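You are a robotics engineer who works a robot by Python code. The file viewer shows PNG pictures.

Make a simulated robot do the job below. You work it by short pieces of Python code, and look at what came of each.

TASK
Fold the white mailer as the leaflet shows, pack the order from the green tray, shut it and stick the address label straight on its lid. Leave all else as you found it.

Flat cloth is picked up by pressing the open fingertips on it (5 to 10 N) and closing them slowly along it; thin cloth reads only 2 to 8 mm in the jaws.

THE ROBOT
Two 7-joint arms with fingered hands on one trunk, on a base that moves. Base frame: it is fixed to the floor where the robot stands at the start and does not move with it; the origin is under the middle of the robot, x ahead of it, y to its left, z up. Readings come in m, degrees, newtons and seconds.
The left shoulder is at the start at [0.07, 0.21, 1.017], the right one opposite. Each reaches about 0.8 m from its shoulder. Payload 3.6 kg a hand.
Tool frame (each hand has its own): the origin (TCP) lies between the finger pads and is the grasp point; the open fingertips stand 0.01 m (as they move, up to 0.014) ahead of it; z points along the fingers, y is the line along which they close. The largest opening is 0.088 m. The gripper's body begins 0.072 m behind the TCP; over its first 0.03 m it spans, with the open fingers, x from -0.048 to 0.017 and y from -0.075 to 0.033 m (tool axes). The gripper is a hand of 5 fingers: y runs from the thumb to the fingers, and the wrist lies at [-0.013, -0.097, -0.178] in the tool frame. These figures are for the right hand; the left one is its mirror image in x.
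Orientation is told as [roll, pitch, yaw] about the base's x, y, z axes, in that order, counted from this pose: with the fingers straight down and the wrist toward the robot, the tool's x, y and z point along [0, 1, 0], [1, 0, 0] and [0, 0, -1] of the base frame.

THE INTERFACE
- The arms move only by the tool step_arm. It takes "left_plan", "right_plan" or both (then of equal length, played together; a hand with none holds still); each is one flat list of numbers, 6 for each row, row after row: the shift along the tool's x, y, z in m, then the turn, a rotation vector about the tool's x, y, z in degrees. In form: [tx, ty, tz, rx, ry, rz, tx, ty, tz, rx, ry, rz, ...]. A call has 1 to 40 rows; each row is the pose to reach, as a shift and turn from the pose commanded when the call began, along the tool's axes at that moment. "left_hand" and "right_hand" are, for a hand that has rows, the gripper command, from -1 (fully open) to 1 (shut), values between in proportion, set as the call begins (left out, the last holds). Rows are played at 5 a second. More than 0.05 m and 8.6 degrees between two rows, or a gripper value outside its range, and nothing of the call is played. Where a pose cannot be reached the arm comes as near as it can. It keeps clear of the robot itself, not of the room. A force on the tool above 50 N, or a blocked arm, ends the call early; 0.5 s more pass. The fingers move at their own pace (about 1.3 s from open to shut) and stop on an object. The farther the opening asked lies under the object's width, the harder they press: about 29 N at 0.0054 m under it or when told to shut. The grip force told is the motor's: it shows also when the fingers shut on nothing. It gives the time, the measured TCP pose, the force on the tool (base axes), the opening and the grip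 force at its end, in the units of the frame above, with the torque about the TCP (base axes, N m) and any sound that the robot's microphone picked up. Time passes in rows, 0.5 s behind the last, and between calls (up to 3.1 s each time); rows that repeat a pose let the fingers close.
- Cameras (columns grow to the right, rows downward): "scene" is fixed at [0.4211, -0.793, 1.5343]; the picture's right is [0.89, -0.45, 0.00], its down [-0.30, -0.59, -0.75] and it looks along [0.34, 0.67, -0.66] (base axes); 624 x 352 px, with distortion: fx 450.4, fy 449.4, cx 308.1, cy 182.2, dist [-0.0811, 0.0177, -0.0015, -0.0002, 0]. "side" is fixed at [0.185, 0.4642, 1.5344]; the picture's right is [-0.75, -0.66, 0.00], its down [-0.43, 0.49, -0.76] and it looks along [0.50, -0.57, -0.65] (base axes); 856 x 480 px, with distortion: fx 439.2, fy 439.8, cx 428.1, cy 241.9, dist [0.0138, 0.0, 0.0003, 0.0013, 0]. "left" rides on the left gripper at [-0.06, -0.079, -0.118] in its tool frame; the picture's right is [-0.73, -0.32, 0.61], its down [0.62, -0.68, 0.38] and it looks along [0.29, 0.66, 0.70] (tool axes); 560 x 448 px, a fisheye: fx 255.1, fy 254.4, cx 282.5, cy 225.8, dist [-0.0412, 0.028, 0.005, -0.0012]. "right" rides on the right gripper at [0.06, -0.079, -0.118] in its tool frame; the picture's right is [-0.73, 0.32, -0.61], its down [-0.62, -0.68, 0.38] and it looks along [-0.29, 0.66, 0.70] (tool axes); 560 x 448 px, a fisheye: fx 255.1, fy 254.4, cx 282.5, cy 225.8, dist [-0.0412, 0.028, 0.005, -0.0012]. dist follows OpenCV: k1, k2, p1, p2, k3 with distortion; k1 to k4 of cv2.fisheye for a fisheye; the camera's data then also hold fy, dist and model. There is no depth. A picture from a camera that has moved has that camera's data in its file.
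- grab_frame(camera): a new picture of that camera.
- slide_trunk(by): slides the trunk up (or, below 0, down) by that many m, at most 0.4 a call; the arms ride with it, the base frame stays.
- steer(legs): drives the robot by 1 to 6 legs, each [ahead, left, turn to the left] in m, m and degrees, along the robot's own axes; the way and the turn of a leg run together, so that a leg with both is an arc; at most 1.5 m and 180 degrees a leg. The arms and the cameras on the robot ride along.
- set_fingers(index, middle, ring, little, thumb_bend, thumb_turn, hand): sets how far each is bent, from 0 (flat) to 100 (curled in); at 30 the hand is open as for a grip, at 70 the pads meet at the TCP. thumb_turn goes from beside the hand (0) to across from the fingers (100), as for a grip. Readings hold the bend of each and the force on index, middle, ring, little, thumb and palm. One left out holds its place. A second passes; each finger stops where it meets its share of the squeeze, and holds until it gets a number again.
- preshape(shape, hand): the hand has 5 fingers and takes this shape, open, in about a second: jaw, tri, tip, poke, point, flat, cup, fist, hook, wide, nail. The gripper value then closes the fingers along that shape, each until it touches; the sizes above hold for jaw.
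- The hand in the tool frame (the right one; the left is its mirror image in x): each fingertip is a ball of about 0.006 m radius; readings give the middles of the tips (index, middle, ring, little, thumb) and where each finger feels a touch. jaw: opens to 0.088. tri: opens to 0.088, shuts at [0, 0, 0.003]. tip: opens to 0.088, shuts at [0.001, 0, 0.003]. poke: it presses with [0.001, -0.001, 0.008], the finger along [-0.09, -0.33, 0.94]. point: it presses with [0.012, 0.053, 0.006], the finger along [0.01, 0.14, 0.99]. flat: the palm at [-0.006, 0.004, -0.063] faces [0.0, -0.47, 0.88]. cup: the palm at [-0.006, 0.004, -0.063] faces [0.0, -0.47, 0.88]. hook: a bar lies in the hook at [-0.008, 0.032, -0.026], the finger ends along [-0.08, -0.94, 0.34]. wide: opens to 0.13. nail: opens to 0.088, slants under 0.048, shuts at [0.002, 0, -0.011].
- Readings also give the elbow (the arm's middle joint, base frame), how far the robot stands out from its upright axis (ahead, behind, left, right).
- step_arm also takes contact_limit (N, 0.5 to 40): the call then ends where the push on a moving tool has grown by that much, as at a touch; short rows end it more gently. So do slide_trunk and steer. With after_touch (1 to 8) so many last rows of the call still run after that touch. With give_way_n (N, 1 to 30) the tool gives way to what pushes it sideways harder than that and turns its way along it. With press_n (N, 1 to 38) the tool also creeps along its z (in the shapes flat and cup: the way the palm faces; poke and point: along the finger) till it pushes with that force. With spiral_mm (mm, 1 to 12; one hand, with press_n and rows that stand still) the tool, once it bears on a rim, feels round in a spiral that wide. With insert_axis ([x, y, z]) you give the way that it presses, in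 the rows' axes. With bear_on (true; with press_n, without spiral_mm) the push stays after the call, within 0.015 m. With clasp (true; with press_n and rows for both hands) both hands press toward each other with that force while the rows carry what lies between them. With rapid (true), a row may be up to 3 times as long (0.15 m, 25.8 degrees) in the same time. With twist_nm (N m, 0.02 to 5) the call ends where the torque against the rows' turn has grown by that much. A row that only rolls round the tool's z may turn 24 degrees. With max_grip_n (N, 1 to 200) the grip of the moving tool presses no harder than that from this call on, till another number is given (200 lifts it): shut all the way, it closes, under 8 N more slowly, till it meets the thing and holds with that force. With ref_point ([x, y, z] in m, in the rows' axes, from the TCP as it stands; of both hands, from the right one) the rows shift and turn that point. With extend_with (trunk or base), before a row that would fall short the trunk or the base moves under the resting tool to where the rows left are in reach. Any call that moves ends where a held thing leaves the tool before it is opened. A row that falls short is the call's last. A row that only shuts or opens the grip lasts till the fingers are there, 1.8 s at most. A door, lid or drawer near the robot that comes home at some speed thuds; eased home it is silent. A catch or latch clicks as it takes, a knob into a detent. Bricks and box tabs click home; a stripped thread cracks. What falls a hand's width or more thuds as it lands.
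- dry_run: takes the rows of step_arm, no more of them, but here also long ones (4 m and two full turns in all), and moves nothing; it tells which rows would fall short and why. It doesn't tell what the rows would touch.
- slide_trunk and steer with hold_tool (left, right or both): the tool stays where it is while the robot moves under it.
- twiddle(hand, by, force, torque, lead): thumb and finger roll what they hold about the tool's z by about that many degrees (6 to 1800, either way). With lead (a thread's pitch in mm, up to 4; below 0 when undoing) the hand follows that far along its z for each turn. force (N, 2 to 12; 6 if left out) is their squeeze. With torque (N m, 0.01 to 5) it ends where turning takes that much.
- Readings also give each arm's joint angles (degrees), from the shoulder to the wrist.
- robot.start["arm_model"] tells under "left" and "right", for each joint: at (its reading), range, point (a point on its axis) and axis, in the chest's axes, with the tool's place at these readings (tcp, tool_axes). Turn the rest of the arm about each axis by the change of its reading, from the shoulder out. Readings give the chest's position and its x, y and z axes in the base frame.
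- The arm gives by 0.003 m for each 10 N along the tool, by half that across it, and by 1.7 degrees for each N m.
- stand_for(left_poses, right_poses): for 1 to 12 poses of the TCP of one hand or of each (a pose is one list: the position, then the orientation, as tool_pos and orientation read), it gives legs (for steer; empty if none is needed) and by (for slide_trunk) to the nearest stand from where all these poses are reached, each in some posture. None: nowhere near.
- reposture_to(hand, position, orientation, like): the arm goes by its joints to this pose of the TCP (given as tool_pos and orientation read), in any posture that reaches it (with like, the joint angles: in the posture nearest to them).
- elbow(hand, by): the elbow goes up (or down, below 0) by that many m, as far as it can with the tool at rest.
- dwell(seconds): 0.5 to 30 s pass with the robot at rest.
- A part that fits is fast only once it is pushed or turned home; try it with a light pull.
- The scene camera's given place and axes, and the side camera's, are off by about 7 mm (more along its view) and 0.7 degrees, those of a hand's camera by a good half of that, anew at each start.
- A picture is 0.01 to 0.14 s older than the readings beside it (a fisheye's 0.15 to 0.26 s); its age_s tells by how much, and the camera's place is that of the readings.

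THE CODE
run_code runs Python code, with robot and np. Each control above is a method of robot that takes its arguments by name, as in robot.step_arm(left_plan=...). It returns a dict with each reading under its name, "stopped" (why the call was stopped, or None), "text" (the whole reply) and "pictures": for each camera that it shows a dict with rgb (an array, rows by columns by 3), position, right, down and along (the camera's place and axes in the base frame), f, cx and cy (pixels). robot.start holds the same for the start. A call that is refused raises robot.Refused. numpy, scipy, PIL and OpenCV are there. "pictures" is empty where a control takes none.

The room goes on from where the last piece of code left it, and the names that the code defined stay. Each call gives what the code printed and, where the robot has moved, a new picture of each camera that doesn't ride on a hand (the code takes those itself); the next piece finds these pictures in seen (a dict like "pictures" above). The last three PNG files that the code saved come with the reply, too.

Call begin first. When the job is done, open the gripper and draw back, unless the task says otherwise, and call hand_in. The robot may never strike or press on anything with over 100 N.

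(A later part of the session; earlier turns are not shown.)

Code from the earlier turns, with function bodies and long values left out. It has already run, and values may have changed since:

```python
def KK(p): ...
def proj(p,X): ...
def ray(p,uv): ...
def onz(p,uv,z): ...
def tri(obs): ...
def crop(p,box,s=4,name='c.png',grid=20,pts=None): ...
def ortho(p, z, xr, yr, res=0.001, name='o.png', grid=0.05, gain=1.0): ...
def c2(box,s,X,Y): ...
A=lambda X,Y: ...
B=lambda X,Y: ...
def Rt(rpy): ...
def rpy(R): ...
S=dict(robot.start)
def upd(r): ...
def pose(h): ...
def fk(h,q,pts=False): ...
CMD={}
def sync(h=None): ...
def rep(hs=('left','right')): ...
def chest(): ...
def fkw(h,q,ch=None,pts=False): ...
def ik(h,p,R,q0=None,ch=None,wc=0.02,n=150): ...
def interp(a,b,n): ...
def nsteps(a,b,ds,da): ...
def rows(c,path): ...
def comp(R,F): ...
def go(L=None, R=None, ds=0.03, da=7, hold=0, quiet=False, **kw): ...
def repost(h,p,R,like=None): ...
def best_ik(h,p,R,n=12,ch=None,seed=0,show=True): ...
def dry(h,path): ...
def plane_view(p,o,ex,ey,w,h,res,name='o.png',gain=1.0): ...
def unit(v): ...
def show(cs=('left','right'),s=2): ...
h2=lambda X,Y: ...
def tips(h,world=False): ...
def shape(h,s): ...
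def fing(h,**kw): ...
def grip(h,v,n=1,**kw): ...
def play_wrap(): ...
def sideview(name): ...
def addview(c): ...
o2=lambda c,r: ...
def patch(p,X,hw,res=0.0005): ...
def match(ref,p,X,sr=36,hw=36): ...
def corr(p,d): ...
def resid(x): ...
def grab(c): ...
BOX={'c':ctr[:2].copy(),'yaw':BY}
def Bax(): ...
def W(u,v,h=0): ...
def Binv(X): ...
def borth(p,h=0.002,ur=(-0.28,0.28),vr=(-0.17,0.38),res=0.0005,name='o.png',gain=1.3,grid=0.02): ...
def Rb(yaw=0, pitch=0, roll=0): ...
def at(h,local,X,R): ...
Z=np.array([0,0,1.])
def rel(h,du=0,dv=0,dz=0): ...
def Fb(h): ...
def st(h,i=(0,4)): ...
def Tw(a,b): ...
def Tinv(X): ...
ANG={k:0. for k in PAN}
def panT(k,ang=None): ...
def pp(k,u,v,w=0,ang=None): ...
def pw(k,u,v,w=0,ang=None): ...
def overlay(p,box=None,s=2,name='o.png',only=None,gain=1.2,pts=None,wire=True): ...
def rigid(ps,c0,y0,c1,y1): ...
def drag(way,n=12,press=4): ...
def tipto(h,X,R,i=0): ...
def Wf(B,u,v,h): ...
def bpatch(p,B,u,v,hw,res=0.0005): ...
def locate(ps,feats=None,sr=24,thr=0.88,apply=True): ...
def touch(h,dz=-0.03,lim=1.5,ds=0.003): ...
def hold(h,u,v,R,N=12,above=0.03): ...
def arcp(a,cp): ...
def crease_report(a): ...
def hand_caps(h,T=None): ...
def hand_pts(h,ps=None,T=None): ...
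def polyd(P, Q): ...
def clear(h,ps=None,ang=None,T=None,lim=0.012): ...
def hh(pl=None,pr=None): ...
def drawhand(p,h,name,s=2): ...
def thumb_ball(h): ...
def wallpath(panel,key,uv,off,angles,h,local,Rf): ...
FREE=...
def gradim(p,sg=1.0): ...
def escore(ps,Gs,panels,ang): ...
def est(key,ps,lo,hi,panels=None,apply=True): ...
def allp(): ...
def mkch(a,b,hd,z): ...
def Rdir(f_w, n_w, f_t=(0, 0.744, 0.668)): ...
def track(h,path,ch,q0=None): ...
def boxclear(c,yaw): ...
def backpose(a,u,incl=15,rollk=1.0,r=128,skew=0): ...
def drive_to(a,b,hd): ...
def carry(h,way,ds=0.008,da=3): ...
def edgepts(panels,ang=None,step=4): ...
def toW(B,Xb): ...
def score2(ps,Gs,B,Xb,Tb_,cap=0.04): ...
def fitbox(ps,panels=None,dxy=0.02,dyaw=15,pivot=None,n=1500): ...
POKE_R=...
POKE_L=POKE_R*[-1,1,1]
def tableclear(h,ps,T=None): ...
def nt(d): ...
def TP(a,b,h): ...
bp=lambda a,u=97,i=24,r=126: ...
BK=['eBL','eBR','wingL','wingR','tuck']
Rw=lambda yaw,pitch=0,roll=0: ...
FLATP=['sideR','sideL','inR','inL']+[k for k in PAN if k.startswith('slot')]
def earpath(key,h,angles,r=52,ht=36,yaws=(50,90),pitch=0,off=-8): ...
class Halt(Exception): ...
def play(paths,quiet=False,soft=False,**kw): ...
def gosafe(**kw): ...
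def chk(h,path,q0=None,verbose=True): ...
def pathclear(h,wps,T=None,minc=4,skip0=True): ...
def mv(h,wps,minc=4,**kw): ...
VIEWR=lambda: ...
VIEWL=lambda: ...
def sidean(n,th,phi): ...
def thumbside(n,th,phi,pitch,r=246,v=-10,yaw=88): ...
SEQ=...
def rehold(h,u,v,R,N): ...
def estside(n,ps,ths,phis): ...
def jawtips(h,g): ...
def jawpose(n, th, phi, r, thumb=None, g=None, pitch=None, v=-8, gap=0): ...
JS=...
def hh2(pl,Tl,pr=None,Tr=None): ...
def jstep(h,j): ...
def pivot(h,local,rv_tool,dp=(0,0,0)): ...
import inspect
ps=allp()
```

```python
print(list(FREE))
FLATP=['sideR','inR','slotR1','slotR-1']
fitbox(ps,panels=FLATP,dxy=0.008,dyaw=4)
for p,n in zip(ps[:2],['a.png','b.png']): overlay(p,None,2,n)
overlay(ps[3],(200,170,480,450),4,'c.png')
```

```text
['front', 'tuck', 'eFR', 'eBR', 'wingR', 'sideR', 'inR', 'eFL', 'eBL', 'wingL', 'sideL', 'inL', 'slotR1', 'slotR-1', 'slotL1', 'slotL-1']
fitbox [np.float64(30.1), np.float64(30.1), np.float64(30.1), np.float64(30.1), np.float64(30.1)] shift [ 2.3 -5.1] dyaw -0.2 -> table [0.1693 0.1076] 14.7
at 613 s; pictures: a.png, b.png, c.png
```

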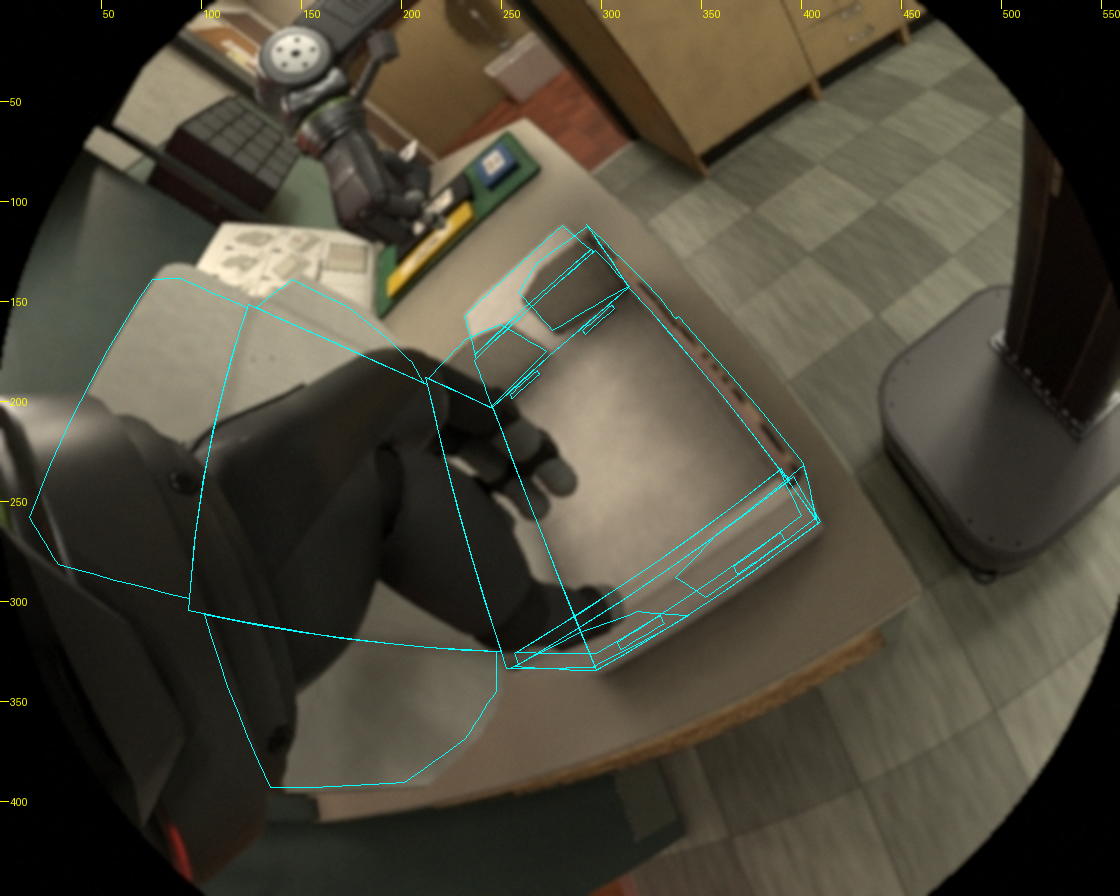

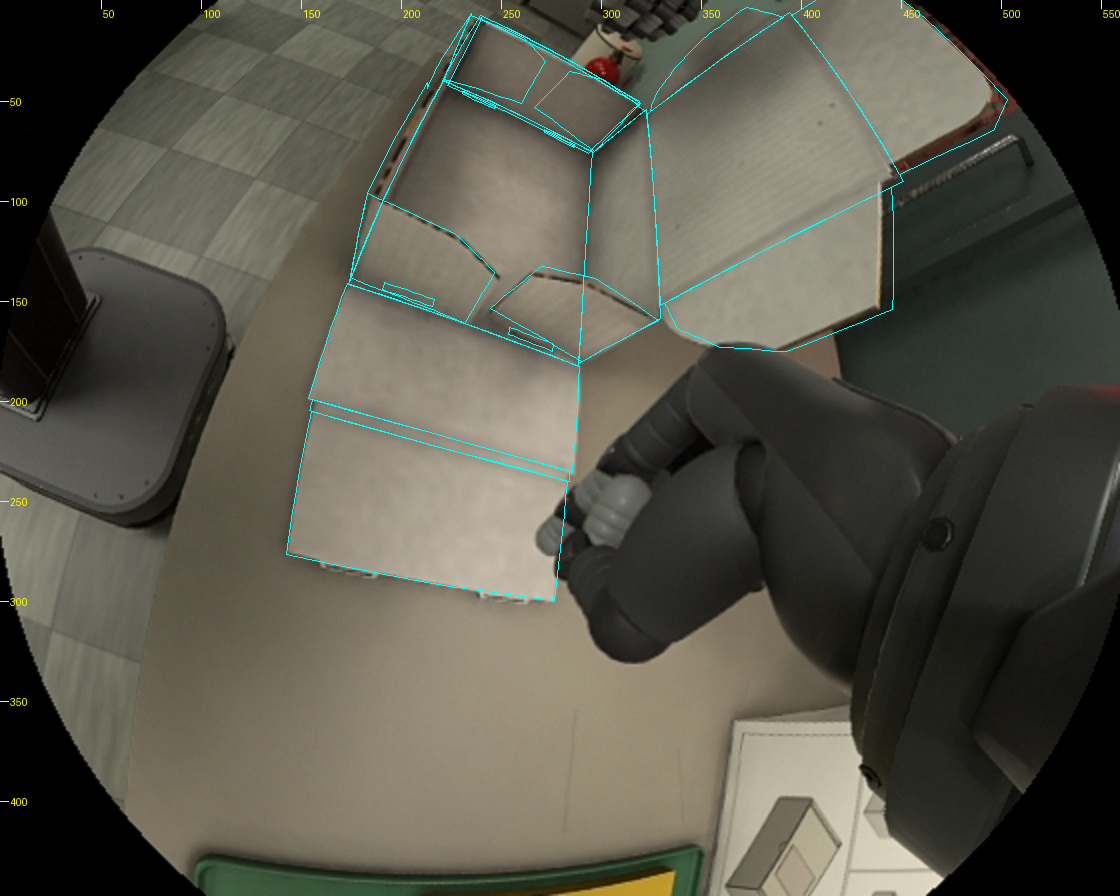

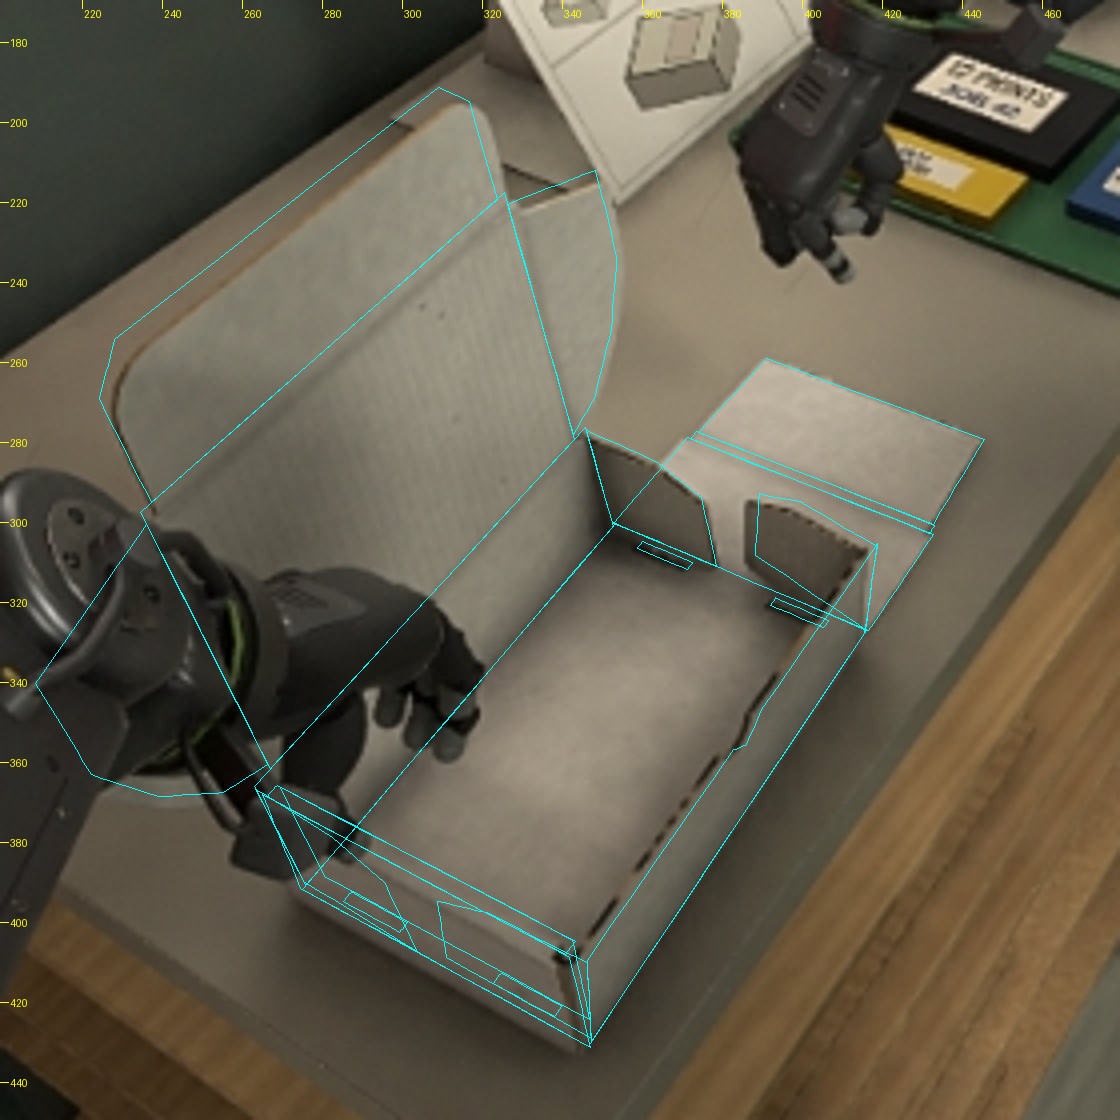

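```python
ANG['front']=88;ANG['back']=85.5;ANG['eFR']=85;ANG['eBR']=93
shape('left','poke')
hp=(W(-0.04,-0.008,0.012),Rb(-75,16))
print(clear('left',hp)); chk('left',[(W(-0.04,-0.008,0.12),Rb(-75,16)),hp])
shape('right','nail');grip('right',0.0,2);fing('right',index=95)
print(thumb_ball('right'), np.round(tips('right',False)*1000))
P=[thumbside('R',*s)[0] for s in SEQ[1:]]
chk('right',P)
```

```text
{'base/i3': 2, 'stripL/neck': 3, 'inL/neck': 4, 'table/i3': 4, 'sideL/neck': 7, 'stripL/palm': 11}
    ([109, 44, -128, 110, -44, 14, 133], np.float64(0.0), 19)
    ([89, 42, -123, 102, -42, 9, 119], np.float64(0.0), 24)
[ 0.001  -0.0255 -0.0101] [[  4.  -8. -35.]
 [ -7.  -3. -39.]
 [-21.  -6. -46.]
 [-30.  -7. -52.]
 [  1. -28. -11.]]
    ([47, 48, -59, 73, 123, -69, -90], np.float64(0.0), 11)
    ([49, 50, -59, 77, 124, -69, -85], np.float64(0.0), 11)
    ([52, 52, -59, 82, 124, -69, -80], np.float64(0.0), 12)
    ([55, 52, -60, 86, 123, -68, -75], np.float64(0.0), 13)
    ([58, 51, -60, 90, 122, -66, -69], np.float64(0.0), 14)
    ([60, 49, -61, 92, 120, -64, -63], np.float64(0.0), 16)
    ([62, 46, -62, 94, 117, -62, -58], np.float64(0.0), 19)
    ([64, 41, -65, 95, 112, -59, -52], np.float64(0.0), 21)
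    ([67, 39, -70, 95, 108, -58, -48], np.float64(0.0), 22)
    ([70, 36, -75, 94, 105, -57, -44], np.float64(0.0), 23)
    ([73, 33, -80, 93, 101, -57, -40], np.float64(0.0), 23)
    ([74, 31, -84, 92, 98, -57, -38], np.float64(0.0), 23)
    ([76, 29, -87, 90, 96, -58, -36], np.float64(0.0), 23)
at 619 s; pictures: scene, side
```

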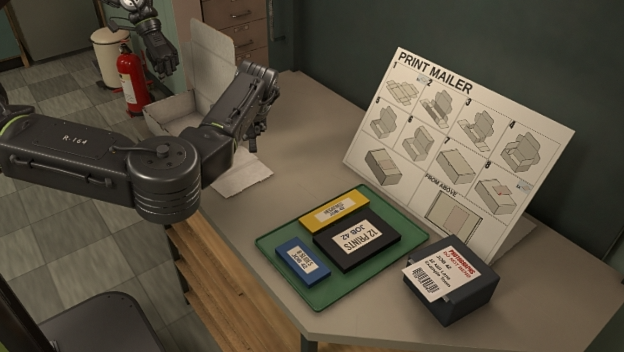

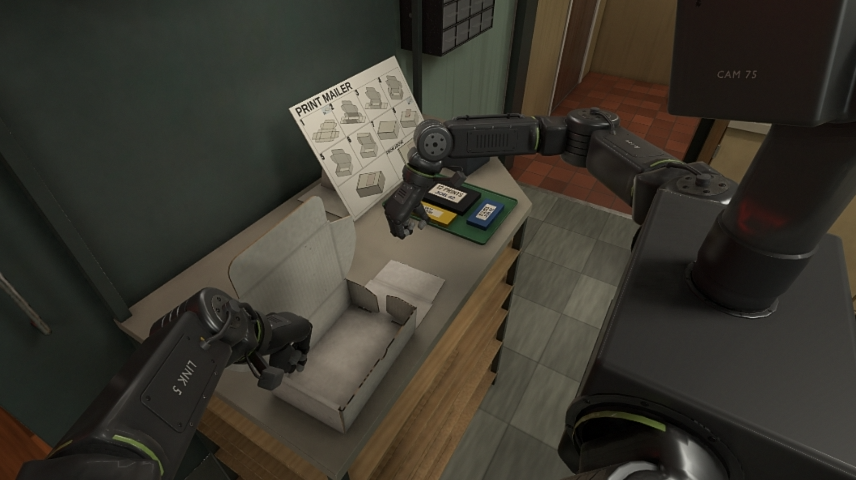

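```python
mv('left',[(W(-0.033,-0.008,0.12),Rb(-75,14))])
print(clear('left',(W(-0.033,-0.008,0.012),Rb(-75,14))))
hold('left',-0.033,-0.008,Rb(-75,14),17,above=0.022)
c=[x for x in hand_caps('right') if x[0]=='t3'][0];d=c[2]-c[1];d/=np.linalg.norm(d);print(c,d)
tb=thumb_ball('right')
for pit in (0,10,20,30):
    p=at('right',tb,W(0.272,-0.005,0.007),Rb(88,pit));print(pit,'thumb slant below horizontal',np.degrees(np.arcsin(-(p[1]@d)[2])).round(),clear('right',p,lim=0.02))
```

```text
{'base/i3': 1, 'table/i3': 3, 'stripL/neck': 9, 'inL/neck': 10}
(touch stopped in row 7 ()
l tips [[-34.3, -9.3, 7.1]] F [ 0.4 -3.1 15.8] ff [16.1, 0.0, 0.0, 0.0, 0.1, 0.0] bend [71.0, 93.0, 95.0, 96.0, 100.0, 100.0]
('t3', array([ 0.0014, -0.0439, -0.018 ]), array([ 0.001 , -0.0255, -0.0101]), 0.0078) [-0.0189  0.9194  0.393 ]
0 thumb slant below horizontal 23.0 {'table/t3': -1, 'inR/t3': 8, 'inR/m1': 12, 'inR/m2': 13, 'inR/m3': 14, 'inR/i1': 16, 'inR/i2': 16, 'inR/i3': 17, 'inR/r2': 18, 'inR/r1': 18}
10 thumb slant below horizontal 13.0 {'table/t3': -1, 'inR/t3': 8, 'inR/m3': 18, 'inR/m2': 18, 'inR/i2': 20}
20 thumb slant below horizontal 3.0 {'table/t3': -1, 'inR/t3': 8}
30 thumb slant below horizontal -7.0 {'table/t2': -4, 'inR/t3': 8}
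at 626 s; pictures: scene, side
```

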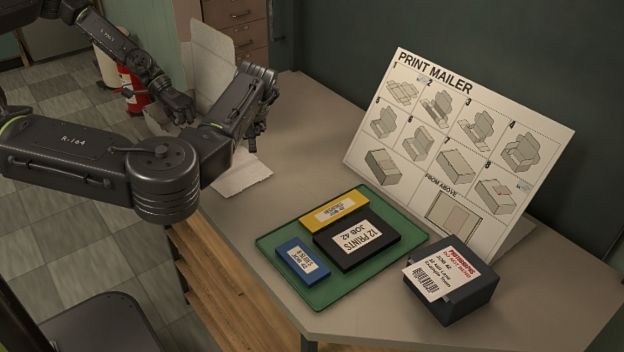

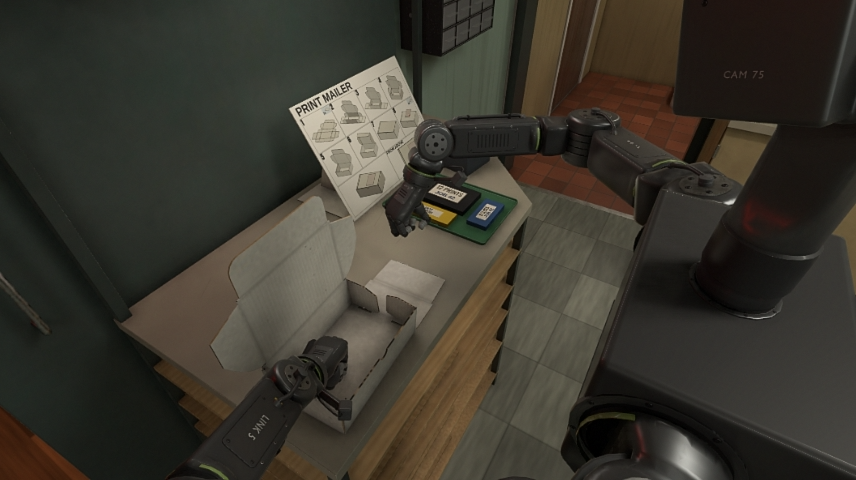

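```python
import linecache
ks=sorted([k for k in linecache.cache if k.startswith('code')],key=lambda s:int(s[4:]))
print(len(ks))
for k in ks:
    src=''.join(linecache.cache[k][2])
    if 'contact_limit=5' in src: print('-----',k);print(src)
```

```text
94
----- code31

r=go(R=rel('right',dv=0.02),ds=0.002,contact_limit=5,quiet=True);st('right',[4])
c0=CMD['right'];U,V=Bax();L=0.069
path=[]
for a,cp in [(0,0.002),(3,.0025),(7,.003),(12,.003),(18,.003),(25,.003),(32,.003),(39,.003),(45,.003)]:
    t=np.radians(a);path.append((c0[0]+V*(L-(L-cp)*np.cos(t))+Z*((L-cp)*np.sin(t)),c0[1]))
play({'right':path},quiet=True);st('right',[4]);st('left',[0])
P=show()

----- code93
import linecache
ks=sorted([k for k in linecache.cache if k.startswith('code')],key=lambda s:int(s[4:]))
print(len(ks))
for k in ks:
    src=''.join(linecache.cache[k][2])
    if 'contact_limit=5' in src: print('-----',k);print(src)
at 626 s; pictures: none, as the robot has not moved
```

```python
TH=tips('right')[4].copy();Rr=Rb(88,0)
p0=at('right',TH,W(0.277,-0.006,0.025),Rr);chk('right',[p0])
mv('right',[(p0[0]+0.05*Z,Rr),p0]);touch('right',-0.025);st('right',[4])
go(R=rel('right',dz=-0.0015),hold=2,quiet=True);st('right',[4]);st('left',[0])
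r=go(R=rel('right',du=-0.018),ds=0.002,contact_limit=5,quiet=True);st('right',[4]);st('left',[0])
overlay(grab('right'),(180,160,380,340),5,name='a.png',only=['inR'])
```

```text
([65, 52, -79, 81, 113, -65, -74], np.float64(0.0), 15)
(touch stopped in row 9 ()
r tips [[277.0, -5.1, 5.8]] F [ 0.4 -0.2  0.1] ff [0.0, 0.0, 0.1, 0.1, 0.8, 0.1] bend [95.0, 93.0, 95.0, 96.0, 38.0, 100.0]
r tips [[276.8, -3.7, 5.1]] F [0.9 0.1 4.3] ff [0.0, 0.0, 0.1, 0.0, 4.6, 0.0] bend [95.0, 93.0, 95.0, 96.0, 38.0, 100.0]
l tips [[-32.8, -9.8, 5.5]] F [-2.2 -2.8 15.9] ff [15.9, 0.1, 0.1, 0.1, 0.0, 0.0] bend [71.0, 93.0, 95.0, 96.0, 100.0, 100.0]
r tips [[262.9, -3.5, 4.9]] F [ 2.3 -0.6  6.7] ff [0.0, 0.1, 0.1, 0.0, 6.1, 0.1] bend [95.0, 93.0, 95.0, 96.0, 38.0, 100.0]
l tips [[-33.6, -10.7, 5.4]] F [ 1.8 -1.  16.8] ff [15.6, 0.0, 0.0, 0.0, 0.0, 0.0] bend [71.0, 93.0, 95.0, 96.0, 100.0, 100.0]
at 634 s; pictures: scene, side, a.png
```

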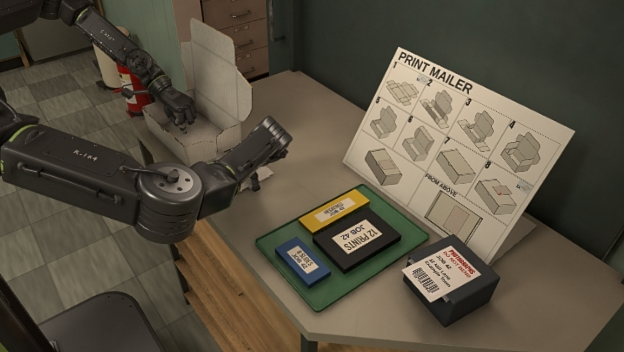

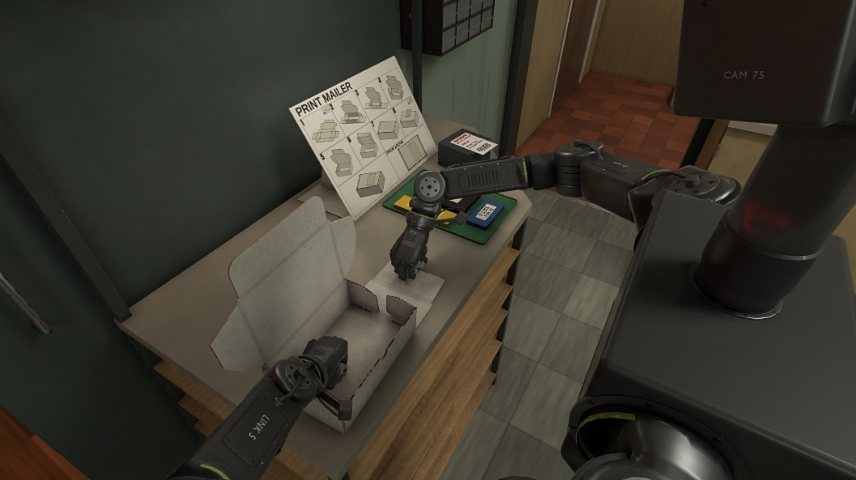

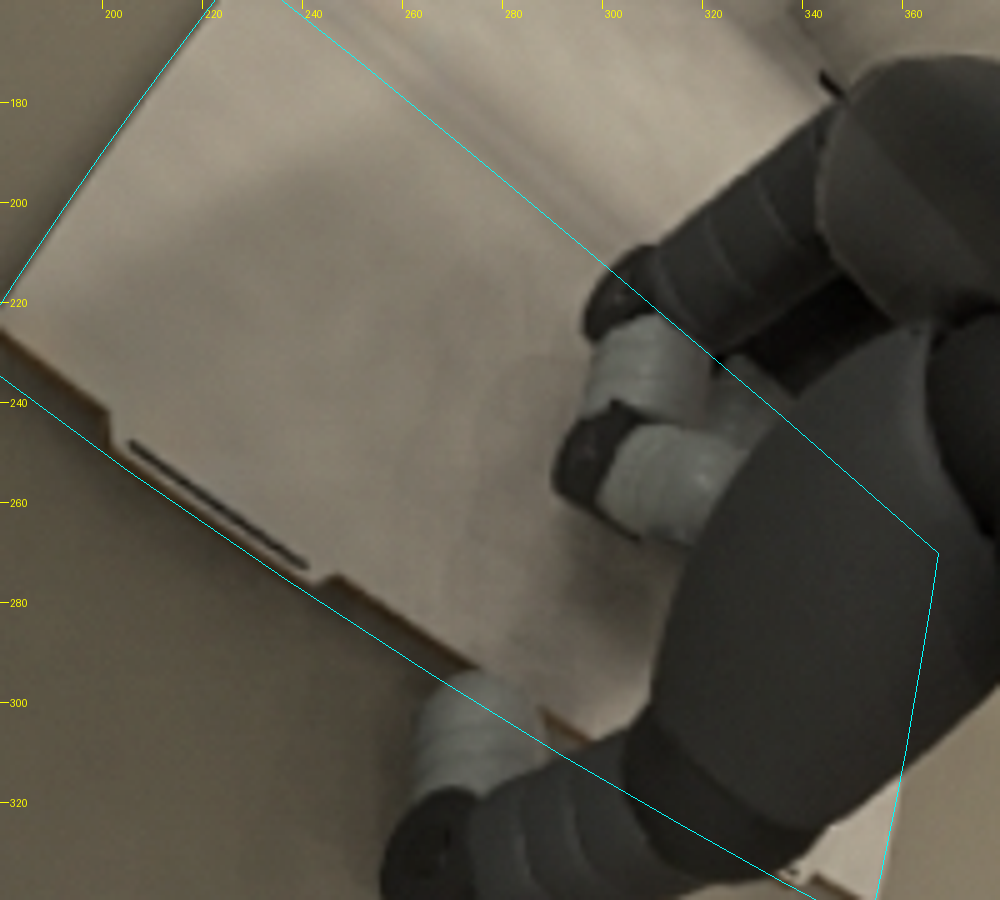

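```python
r=go(R=rel('right',du=-0.008),ds=0.002,contact_limit=4,quiet=True);st('right',[4]);st('left',[0])
overlay(grab('right'),(180,160,380,340),5,name='a.png',only=['inR'])
```

```text
(touch stopped in row 4 ()
r tips [[259.2, -5.0, 6.1]] F [3.2 1.  3.1] ff [0.1, 0.1, 0.0, 0.1, 4.4, 0.1] bend [95.0, 93.0, 95.0, 96.0, 38.0, 100.0]
l tips [[-34.2, -9.4, 5.7]] F [-0.8 -3.  17.5] ff [17.6, 0.0, 0.0, 0.0, 0.0, 0.1] bend [71.0, 93.0, 95.0, 96.0, 100.0, 100.0]
at 635 s; pictures: scene, side, a.png
```

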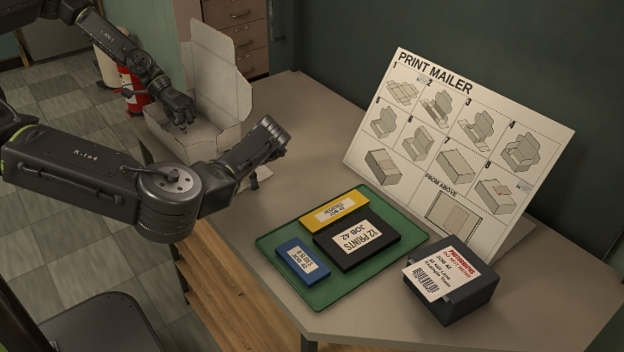

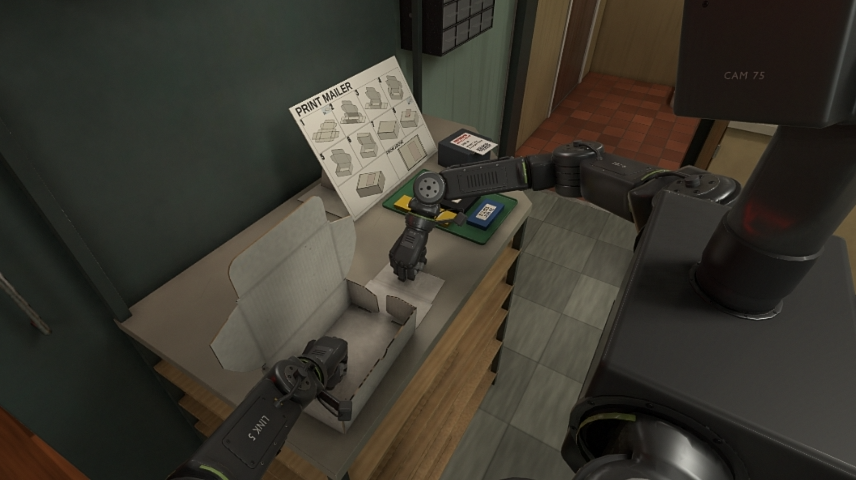

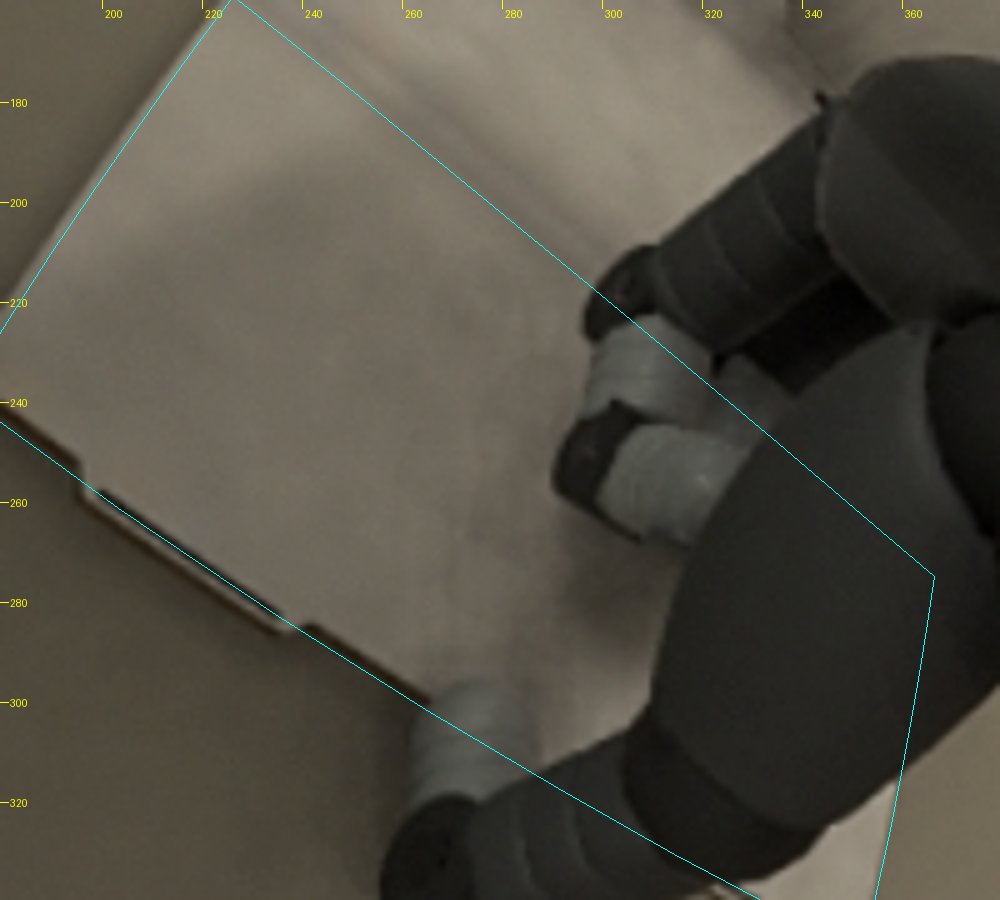

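```python
c0=CMD['right'];U,V=Bax()
E=lambda th,phi:pw('inR',257,-5,0,sidean('R',th,phi))
H0=W(0.115,-0.005,0.0015)
def liftp(th,phi,cp,pit=0):
    e=E(th,phi);d=(H0-e);d/=np.linalg.norm(d);X=c0[0]+c0[1]@TH+(e-E(0,0))+cp*d
    return at('right',TH,X,Rb(88,pit))
LQ=[(0,0,.0015,0),(1,1,.002,0),(2.5,3,.0025,0),(5,8,.003,0),(9,14,.003,1),(13,20,.003,2),(17,26,.003,3),(21,30,.003,5),(25,33,.003,7),(29,35,.003,9),(33,36,.003,11),(38,36,.003,13),(43,36,.003,15)]
path=[liftp(*k) for k in LQ]
print([nt(clear('right',p,sidean('R',k[0],k[1]),lim=0.006)) for p,k in zip(path,LQ)][-3:])
r=play({'right':path},quiet=True,soft=True);st('right',[4]);st('left',[0])
ps=allp();ANG.update(sidean('R',43,40))
overlay(ps[0],(150,50,400,250),4,name='a.png',only=['inR','sideR']);overlay(ps[1],None,2,name='b.png',only=['inR','sideR'])
```

```text
[{'inR/t3': -6}, {'inR/t3': -7}, {'inR/t3': -7}]
r tips [[178.7, -7.0, 118.3]] F [-0.2  0.6  0.6] ff [0.1, 0.0, 0.0, 0.1, 0.0, 0.1] bend [95.0, 93.0, 95.0, 96.0, 38.0, 100.0]
l tips [[-34.0, -9.5, 4.9]] F [-2.3 -2.9 17.8] ff [18.2, 0.0, 0.0, 0.0, 0.0, 0.1] bend [71.0, 93.0, 95.0, 96.0, 100.0, 100.0]
at 639 s; pictures: scene, side, a.png, b.png
```

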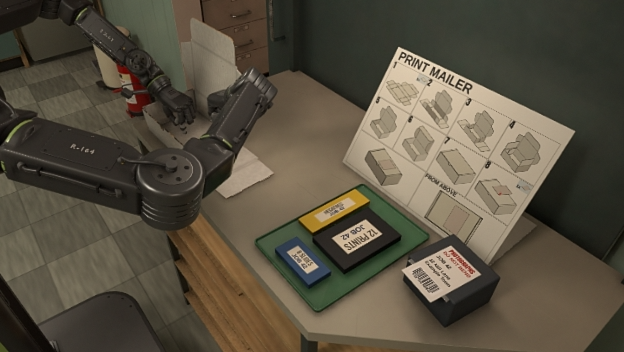

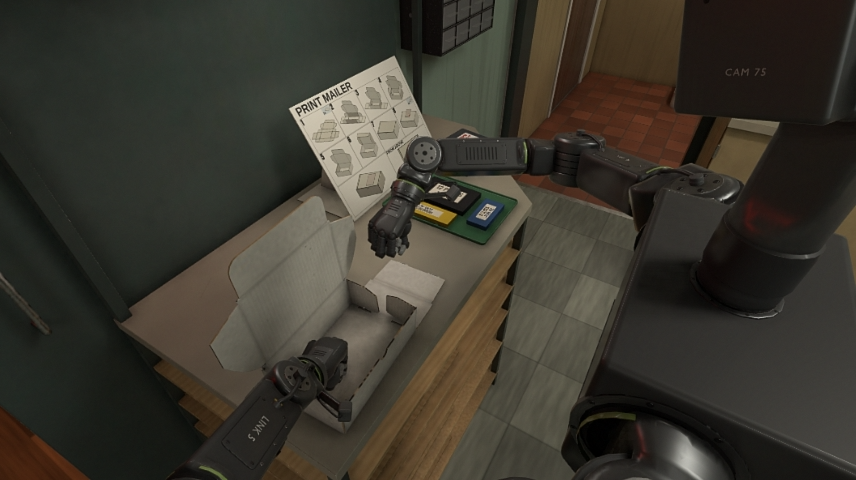

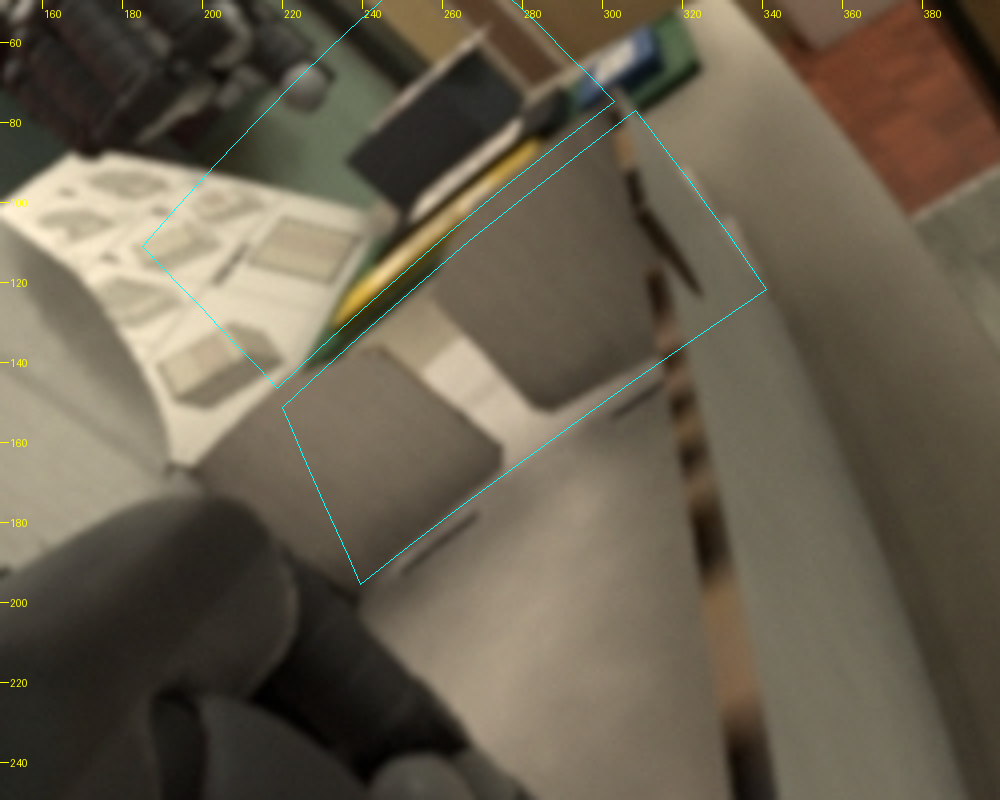

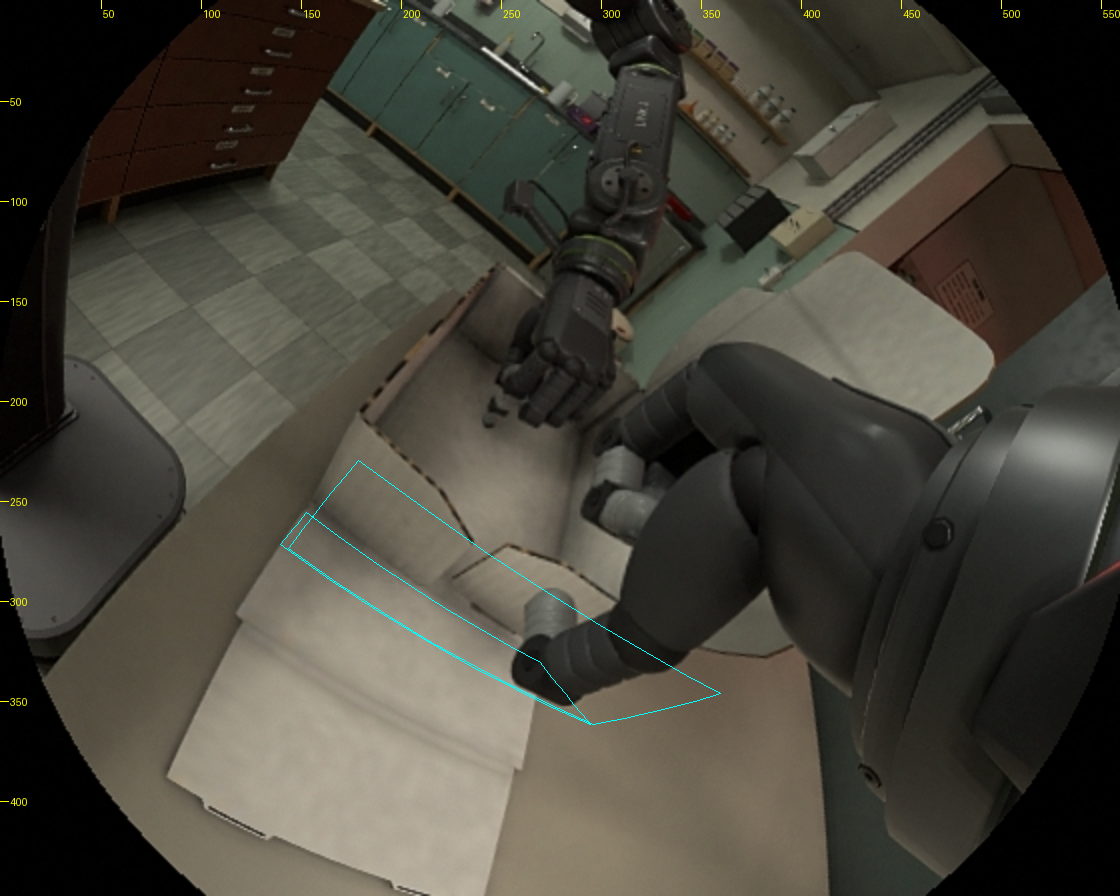

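```python
ANG.update(sidean('R',0,0))
mv('right',[(W(0.30,0.0,0.12),Rb(80,0)),(W(0.36,0.0,0.04),Rb(80,0))])
ps=allp()
overlay(ps[1],(100,60,380,300),4,name='b.png',only=['inR','sideR']);overlay(ps[2],(180,120,300,220),8,name='a.png',only=['inR','sideR'])
```

```text
at 641 s; pictures: scene, side, b.png, a.png
```

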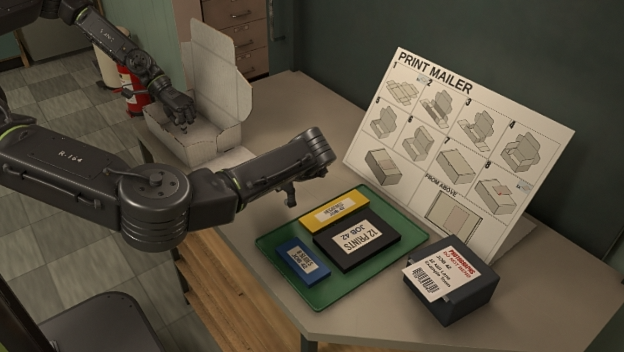

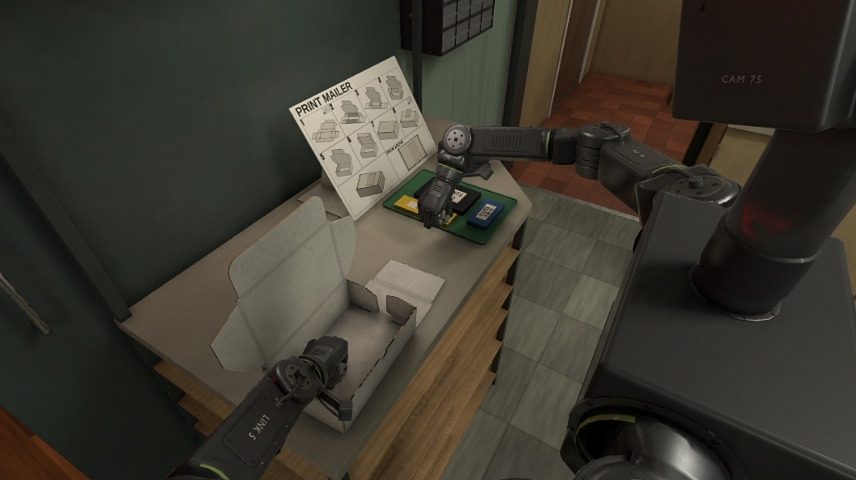

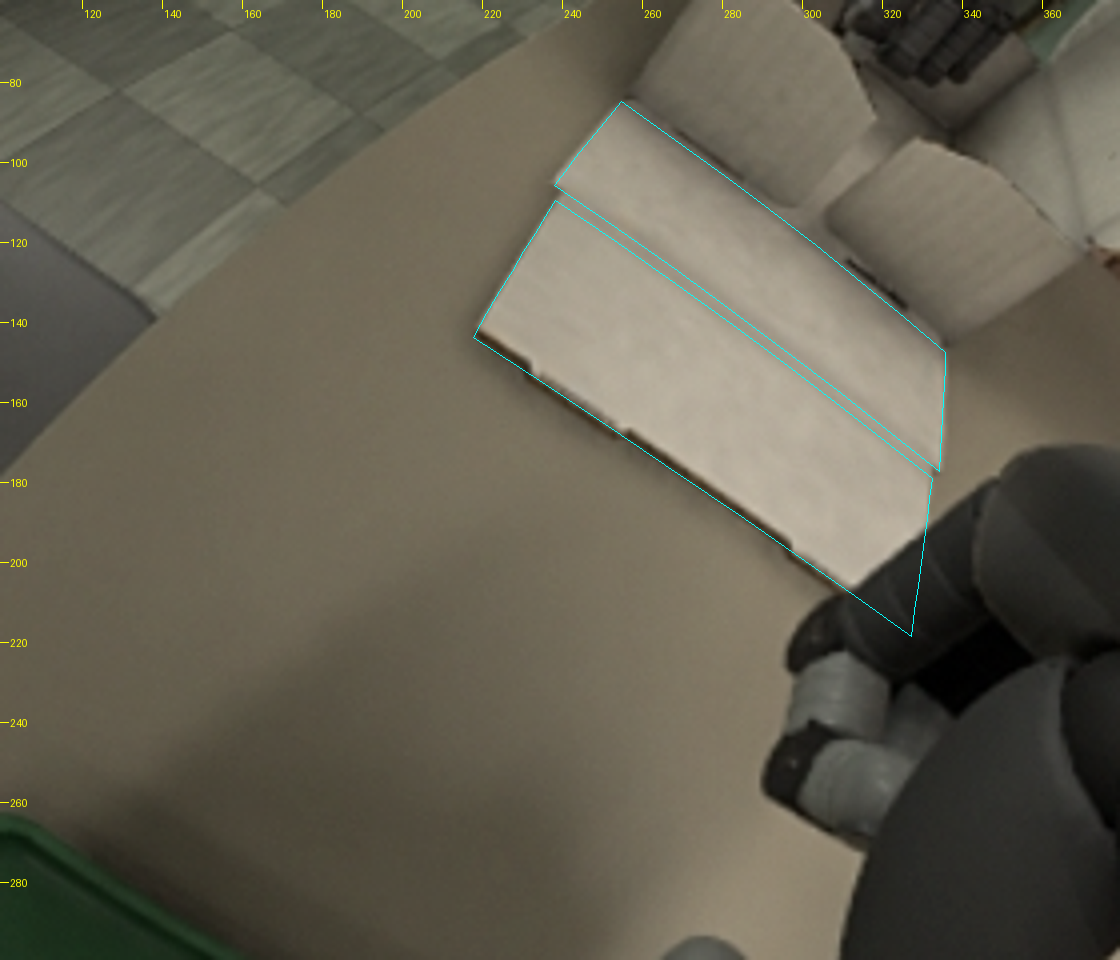

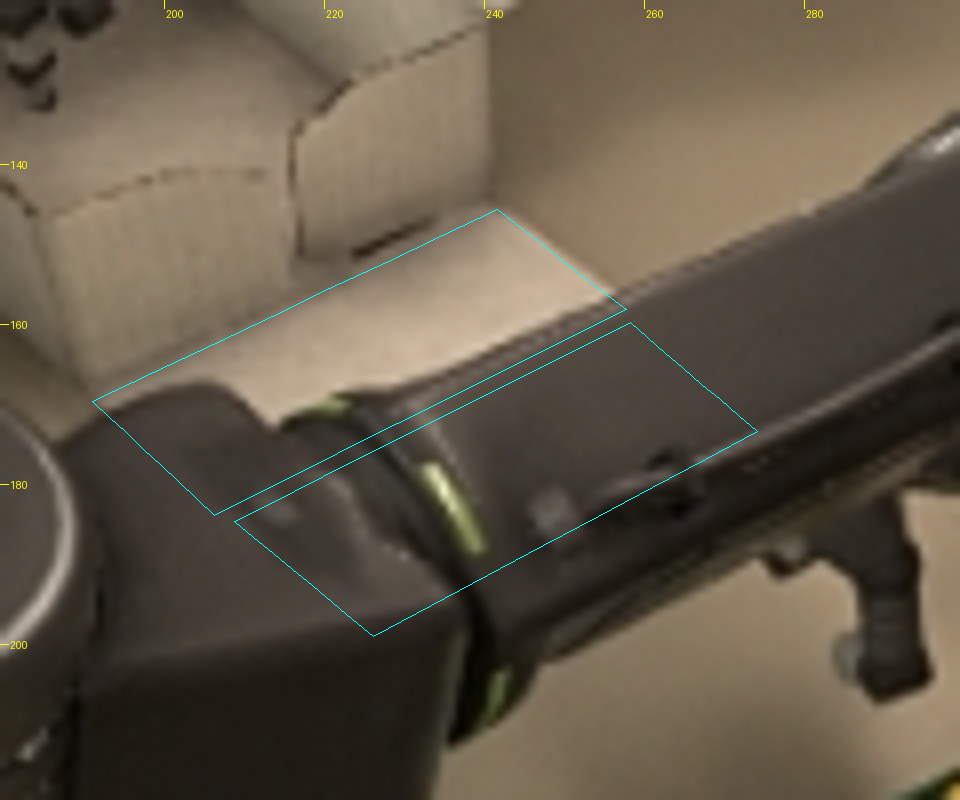

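```python
print(Binv(np.array([0.5592,0.3166,0.8713])))
def unhold(h,dz=0.11):
    sync(h);go(**{h[0].upper():rel(h,dz=0.02)},quiet=True,soft=True);sync(h);go(**{h[0].upper():rel(h,dz=dz)},quiet=True)
unhold('left',0.09)
shape('left','jaw');grip('left',0.2,1,max_grip_n=20)
uL=Binv(np.array([0.5592,0.3166,0.8713]))[0]
pl=(W(uL,-0.004,0.035),Rb(-89,0))
print(clear('left',pl));chk('left',[pl])
mv('left',[(W(uL,-0.004,0.11),Rb(-89,0)),pl],ds=0.02)
grip('left',1,4,max_grip_n=20);st('left',[0,1,4]);print(S['left_gripper_width'],S['left_grasp_force'])
# right thumb waits just beyond the edge
tb=thumb_ball('right');pr=at('right',tb,W(0.280,-0.006,0.010),Rb(88,18));print(clear('right',pr));chk('right',[pr])
mv('right',[(pr[0]+0.03*Z,pr[1]),pr],minc=1,ds=0.02);st('right',[4])
```

```text
[-0.1163 -0.0082  0.0193]
{'inL/l2': 7, 'inL/i3': 7, 'inL/r3': 7, 'stripL/l2': 8, 'stripL/l1': 8, 'inL/m3': 8, 'inL/l1': 8, 'inL/l3': 9}
    ([84, 49, -103, 97, -67, 46, 128], np.float64(0.0), 35)
l tips [[-110.9, -13.0, 27.1], [-112.2, 1.2, 27.3], [-127.4, -8.8, 28.2]] F [-0.3 -0.3  0.2] ff [11.0, 4.8, 0.7, 1.2, 17.8, 0.1] bend [70.0, 70.0, 71.0, 71.0, 66.0, 100.0]
0.0039 19.7
{'table/t3': 2}
    ([52, 51, -63, 71, 126, -72, -91], np.float64(0.0), 8)
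r tips [[282.1, -6.4, 7.3]] F [ 0.3  1.1 -0.6] ff [0.0, 0.0, 0.1, 0.0, 0.0, 0.0] bend [95.0, 93.0, 95.0, 96.0, 38.0, 100.0]
at 654 s; pictures: scene, side
```

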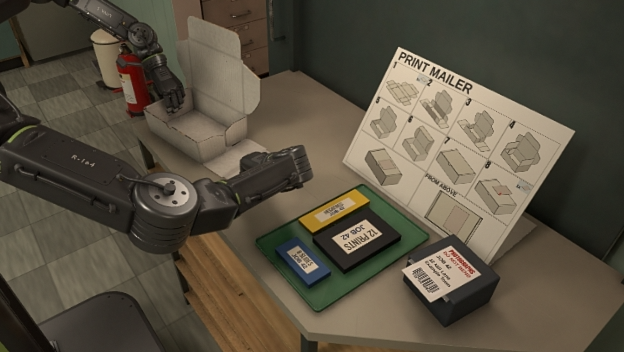

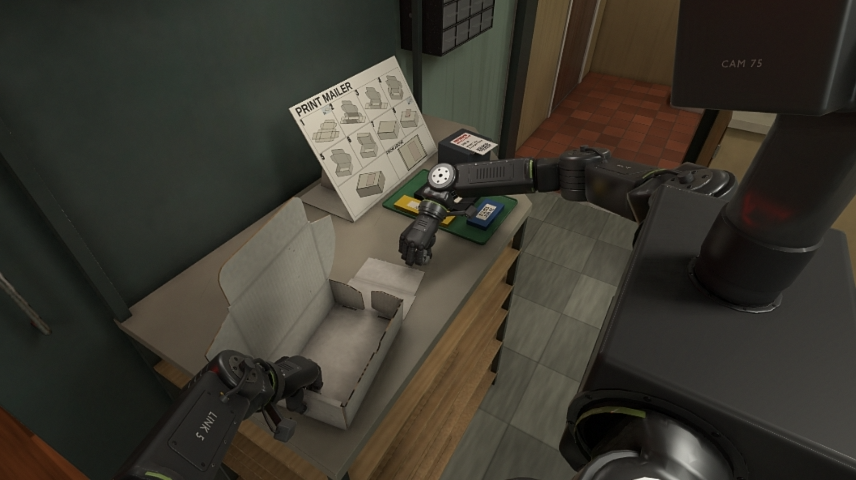

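```python
B0=dict(BOX)
ps=allp();fitbox(ps,FLATP+['eFR','eBR','front'],dxy=0.006,dyaw=20,pivot=pose('left')[0])
overlay(ps[1],None,2,name='b.png');overlay(ps[3],(180,170,460,450),4,'c.png');overlay(ps[0],None,2,name='a.png')
```

```text
fitbox [np.float64(23.3), np.float64(23.3), np.float64(23.3), np.float64(23.2), np.float64(23.2)] shift [11.7  9.9] dyaw 8.2 -> table [0.1617 0.1209] 22.9
at 654 s; pictures: b.png, c.png, a.png
```

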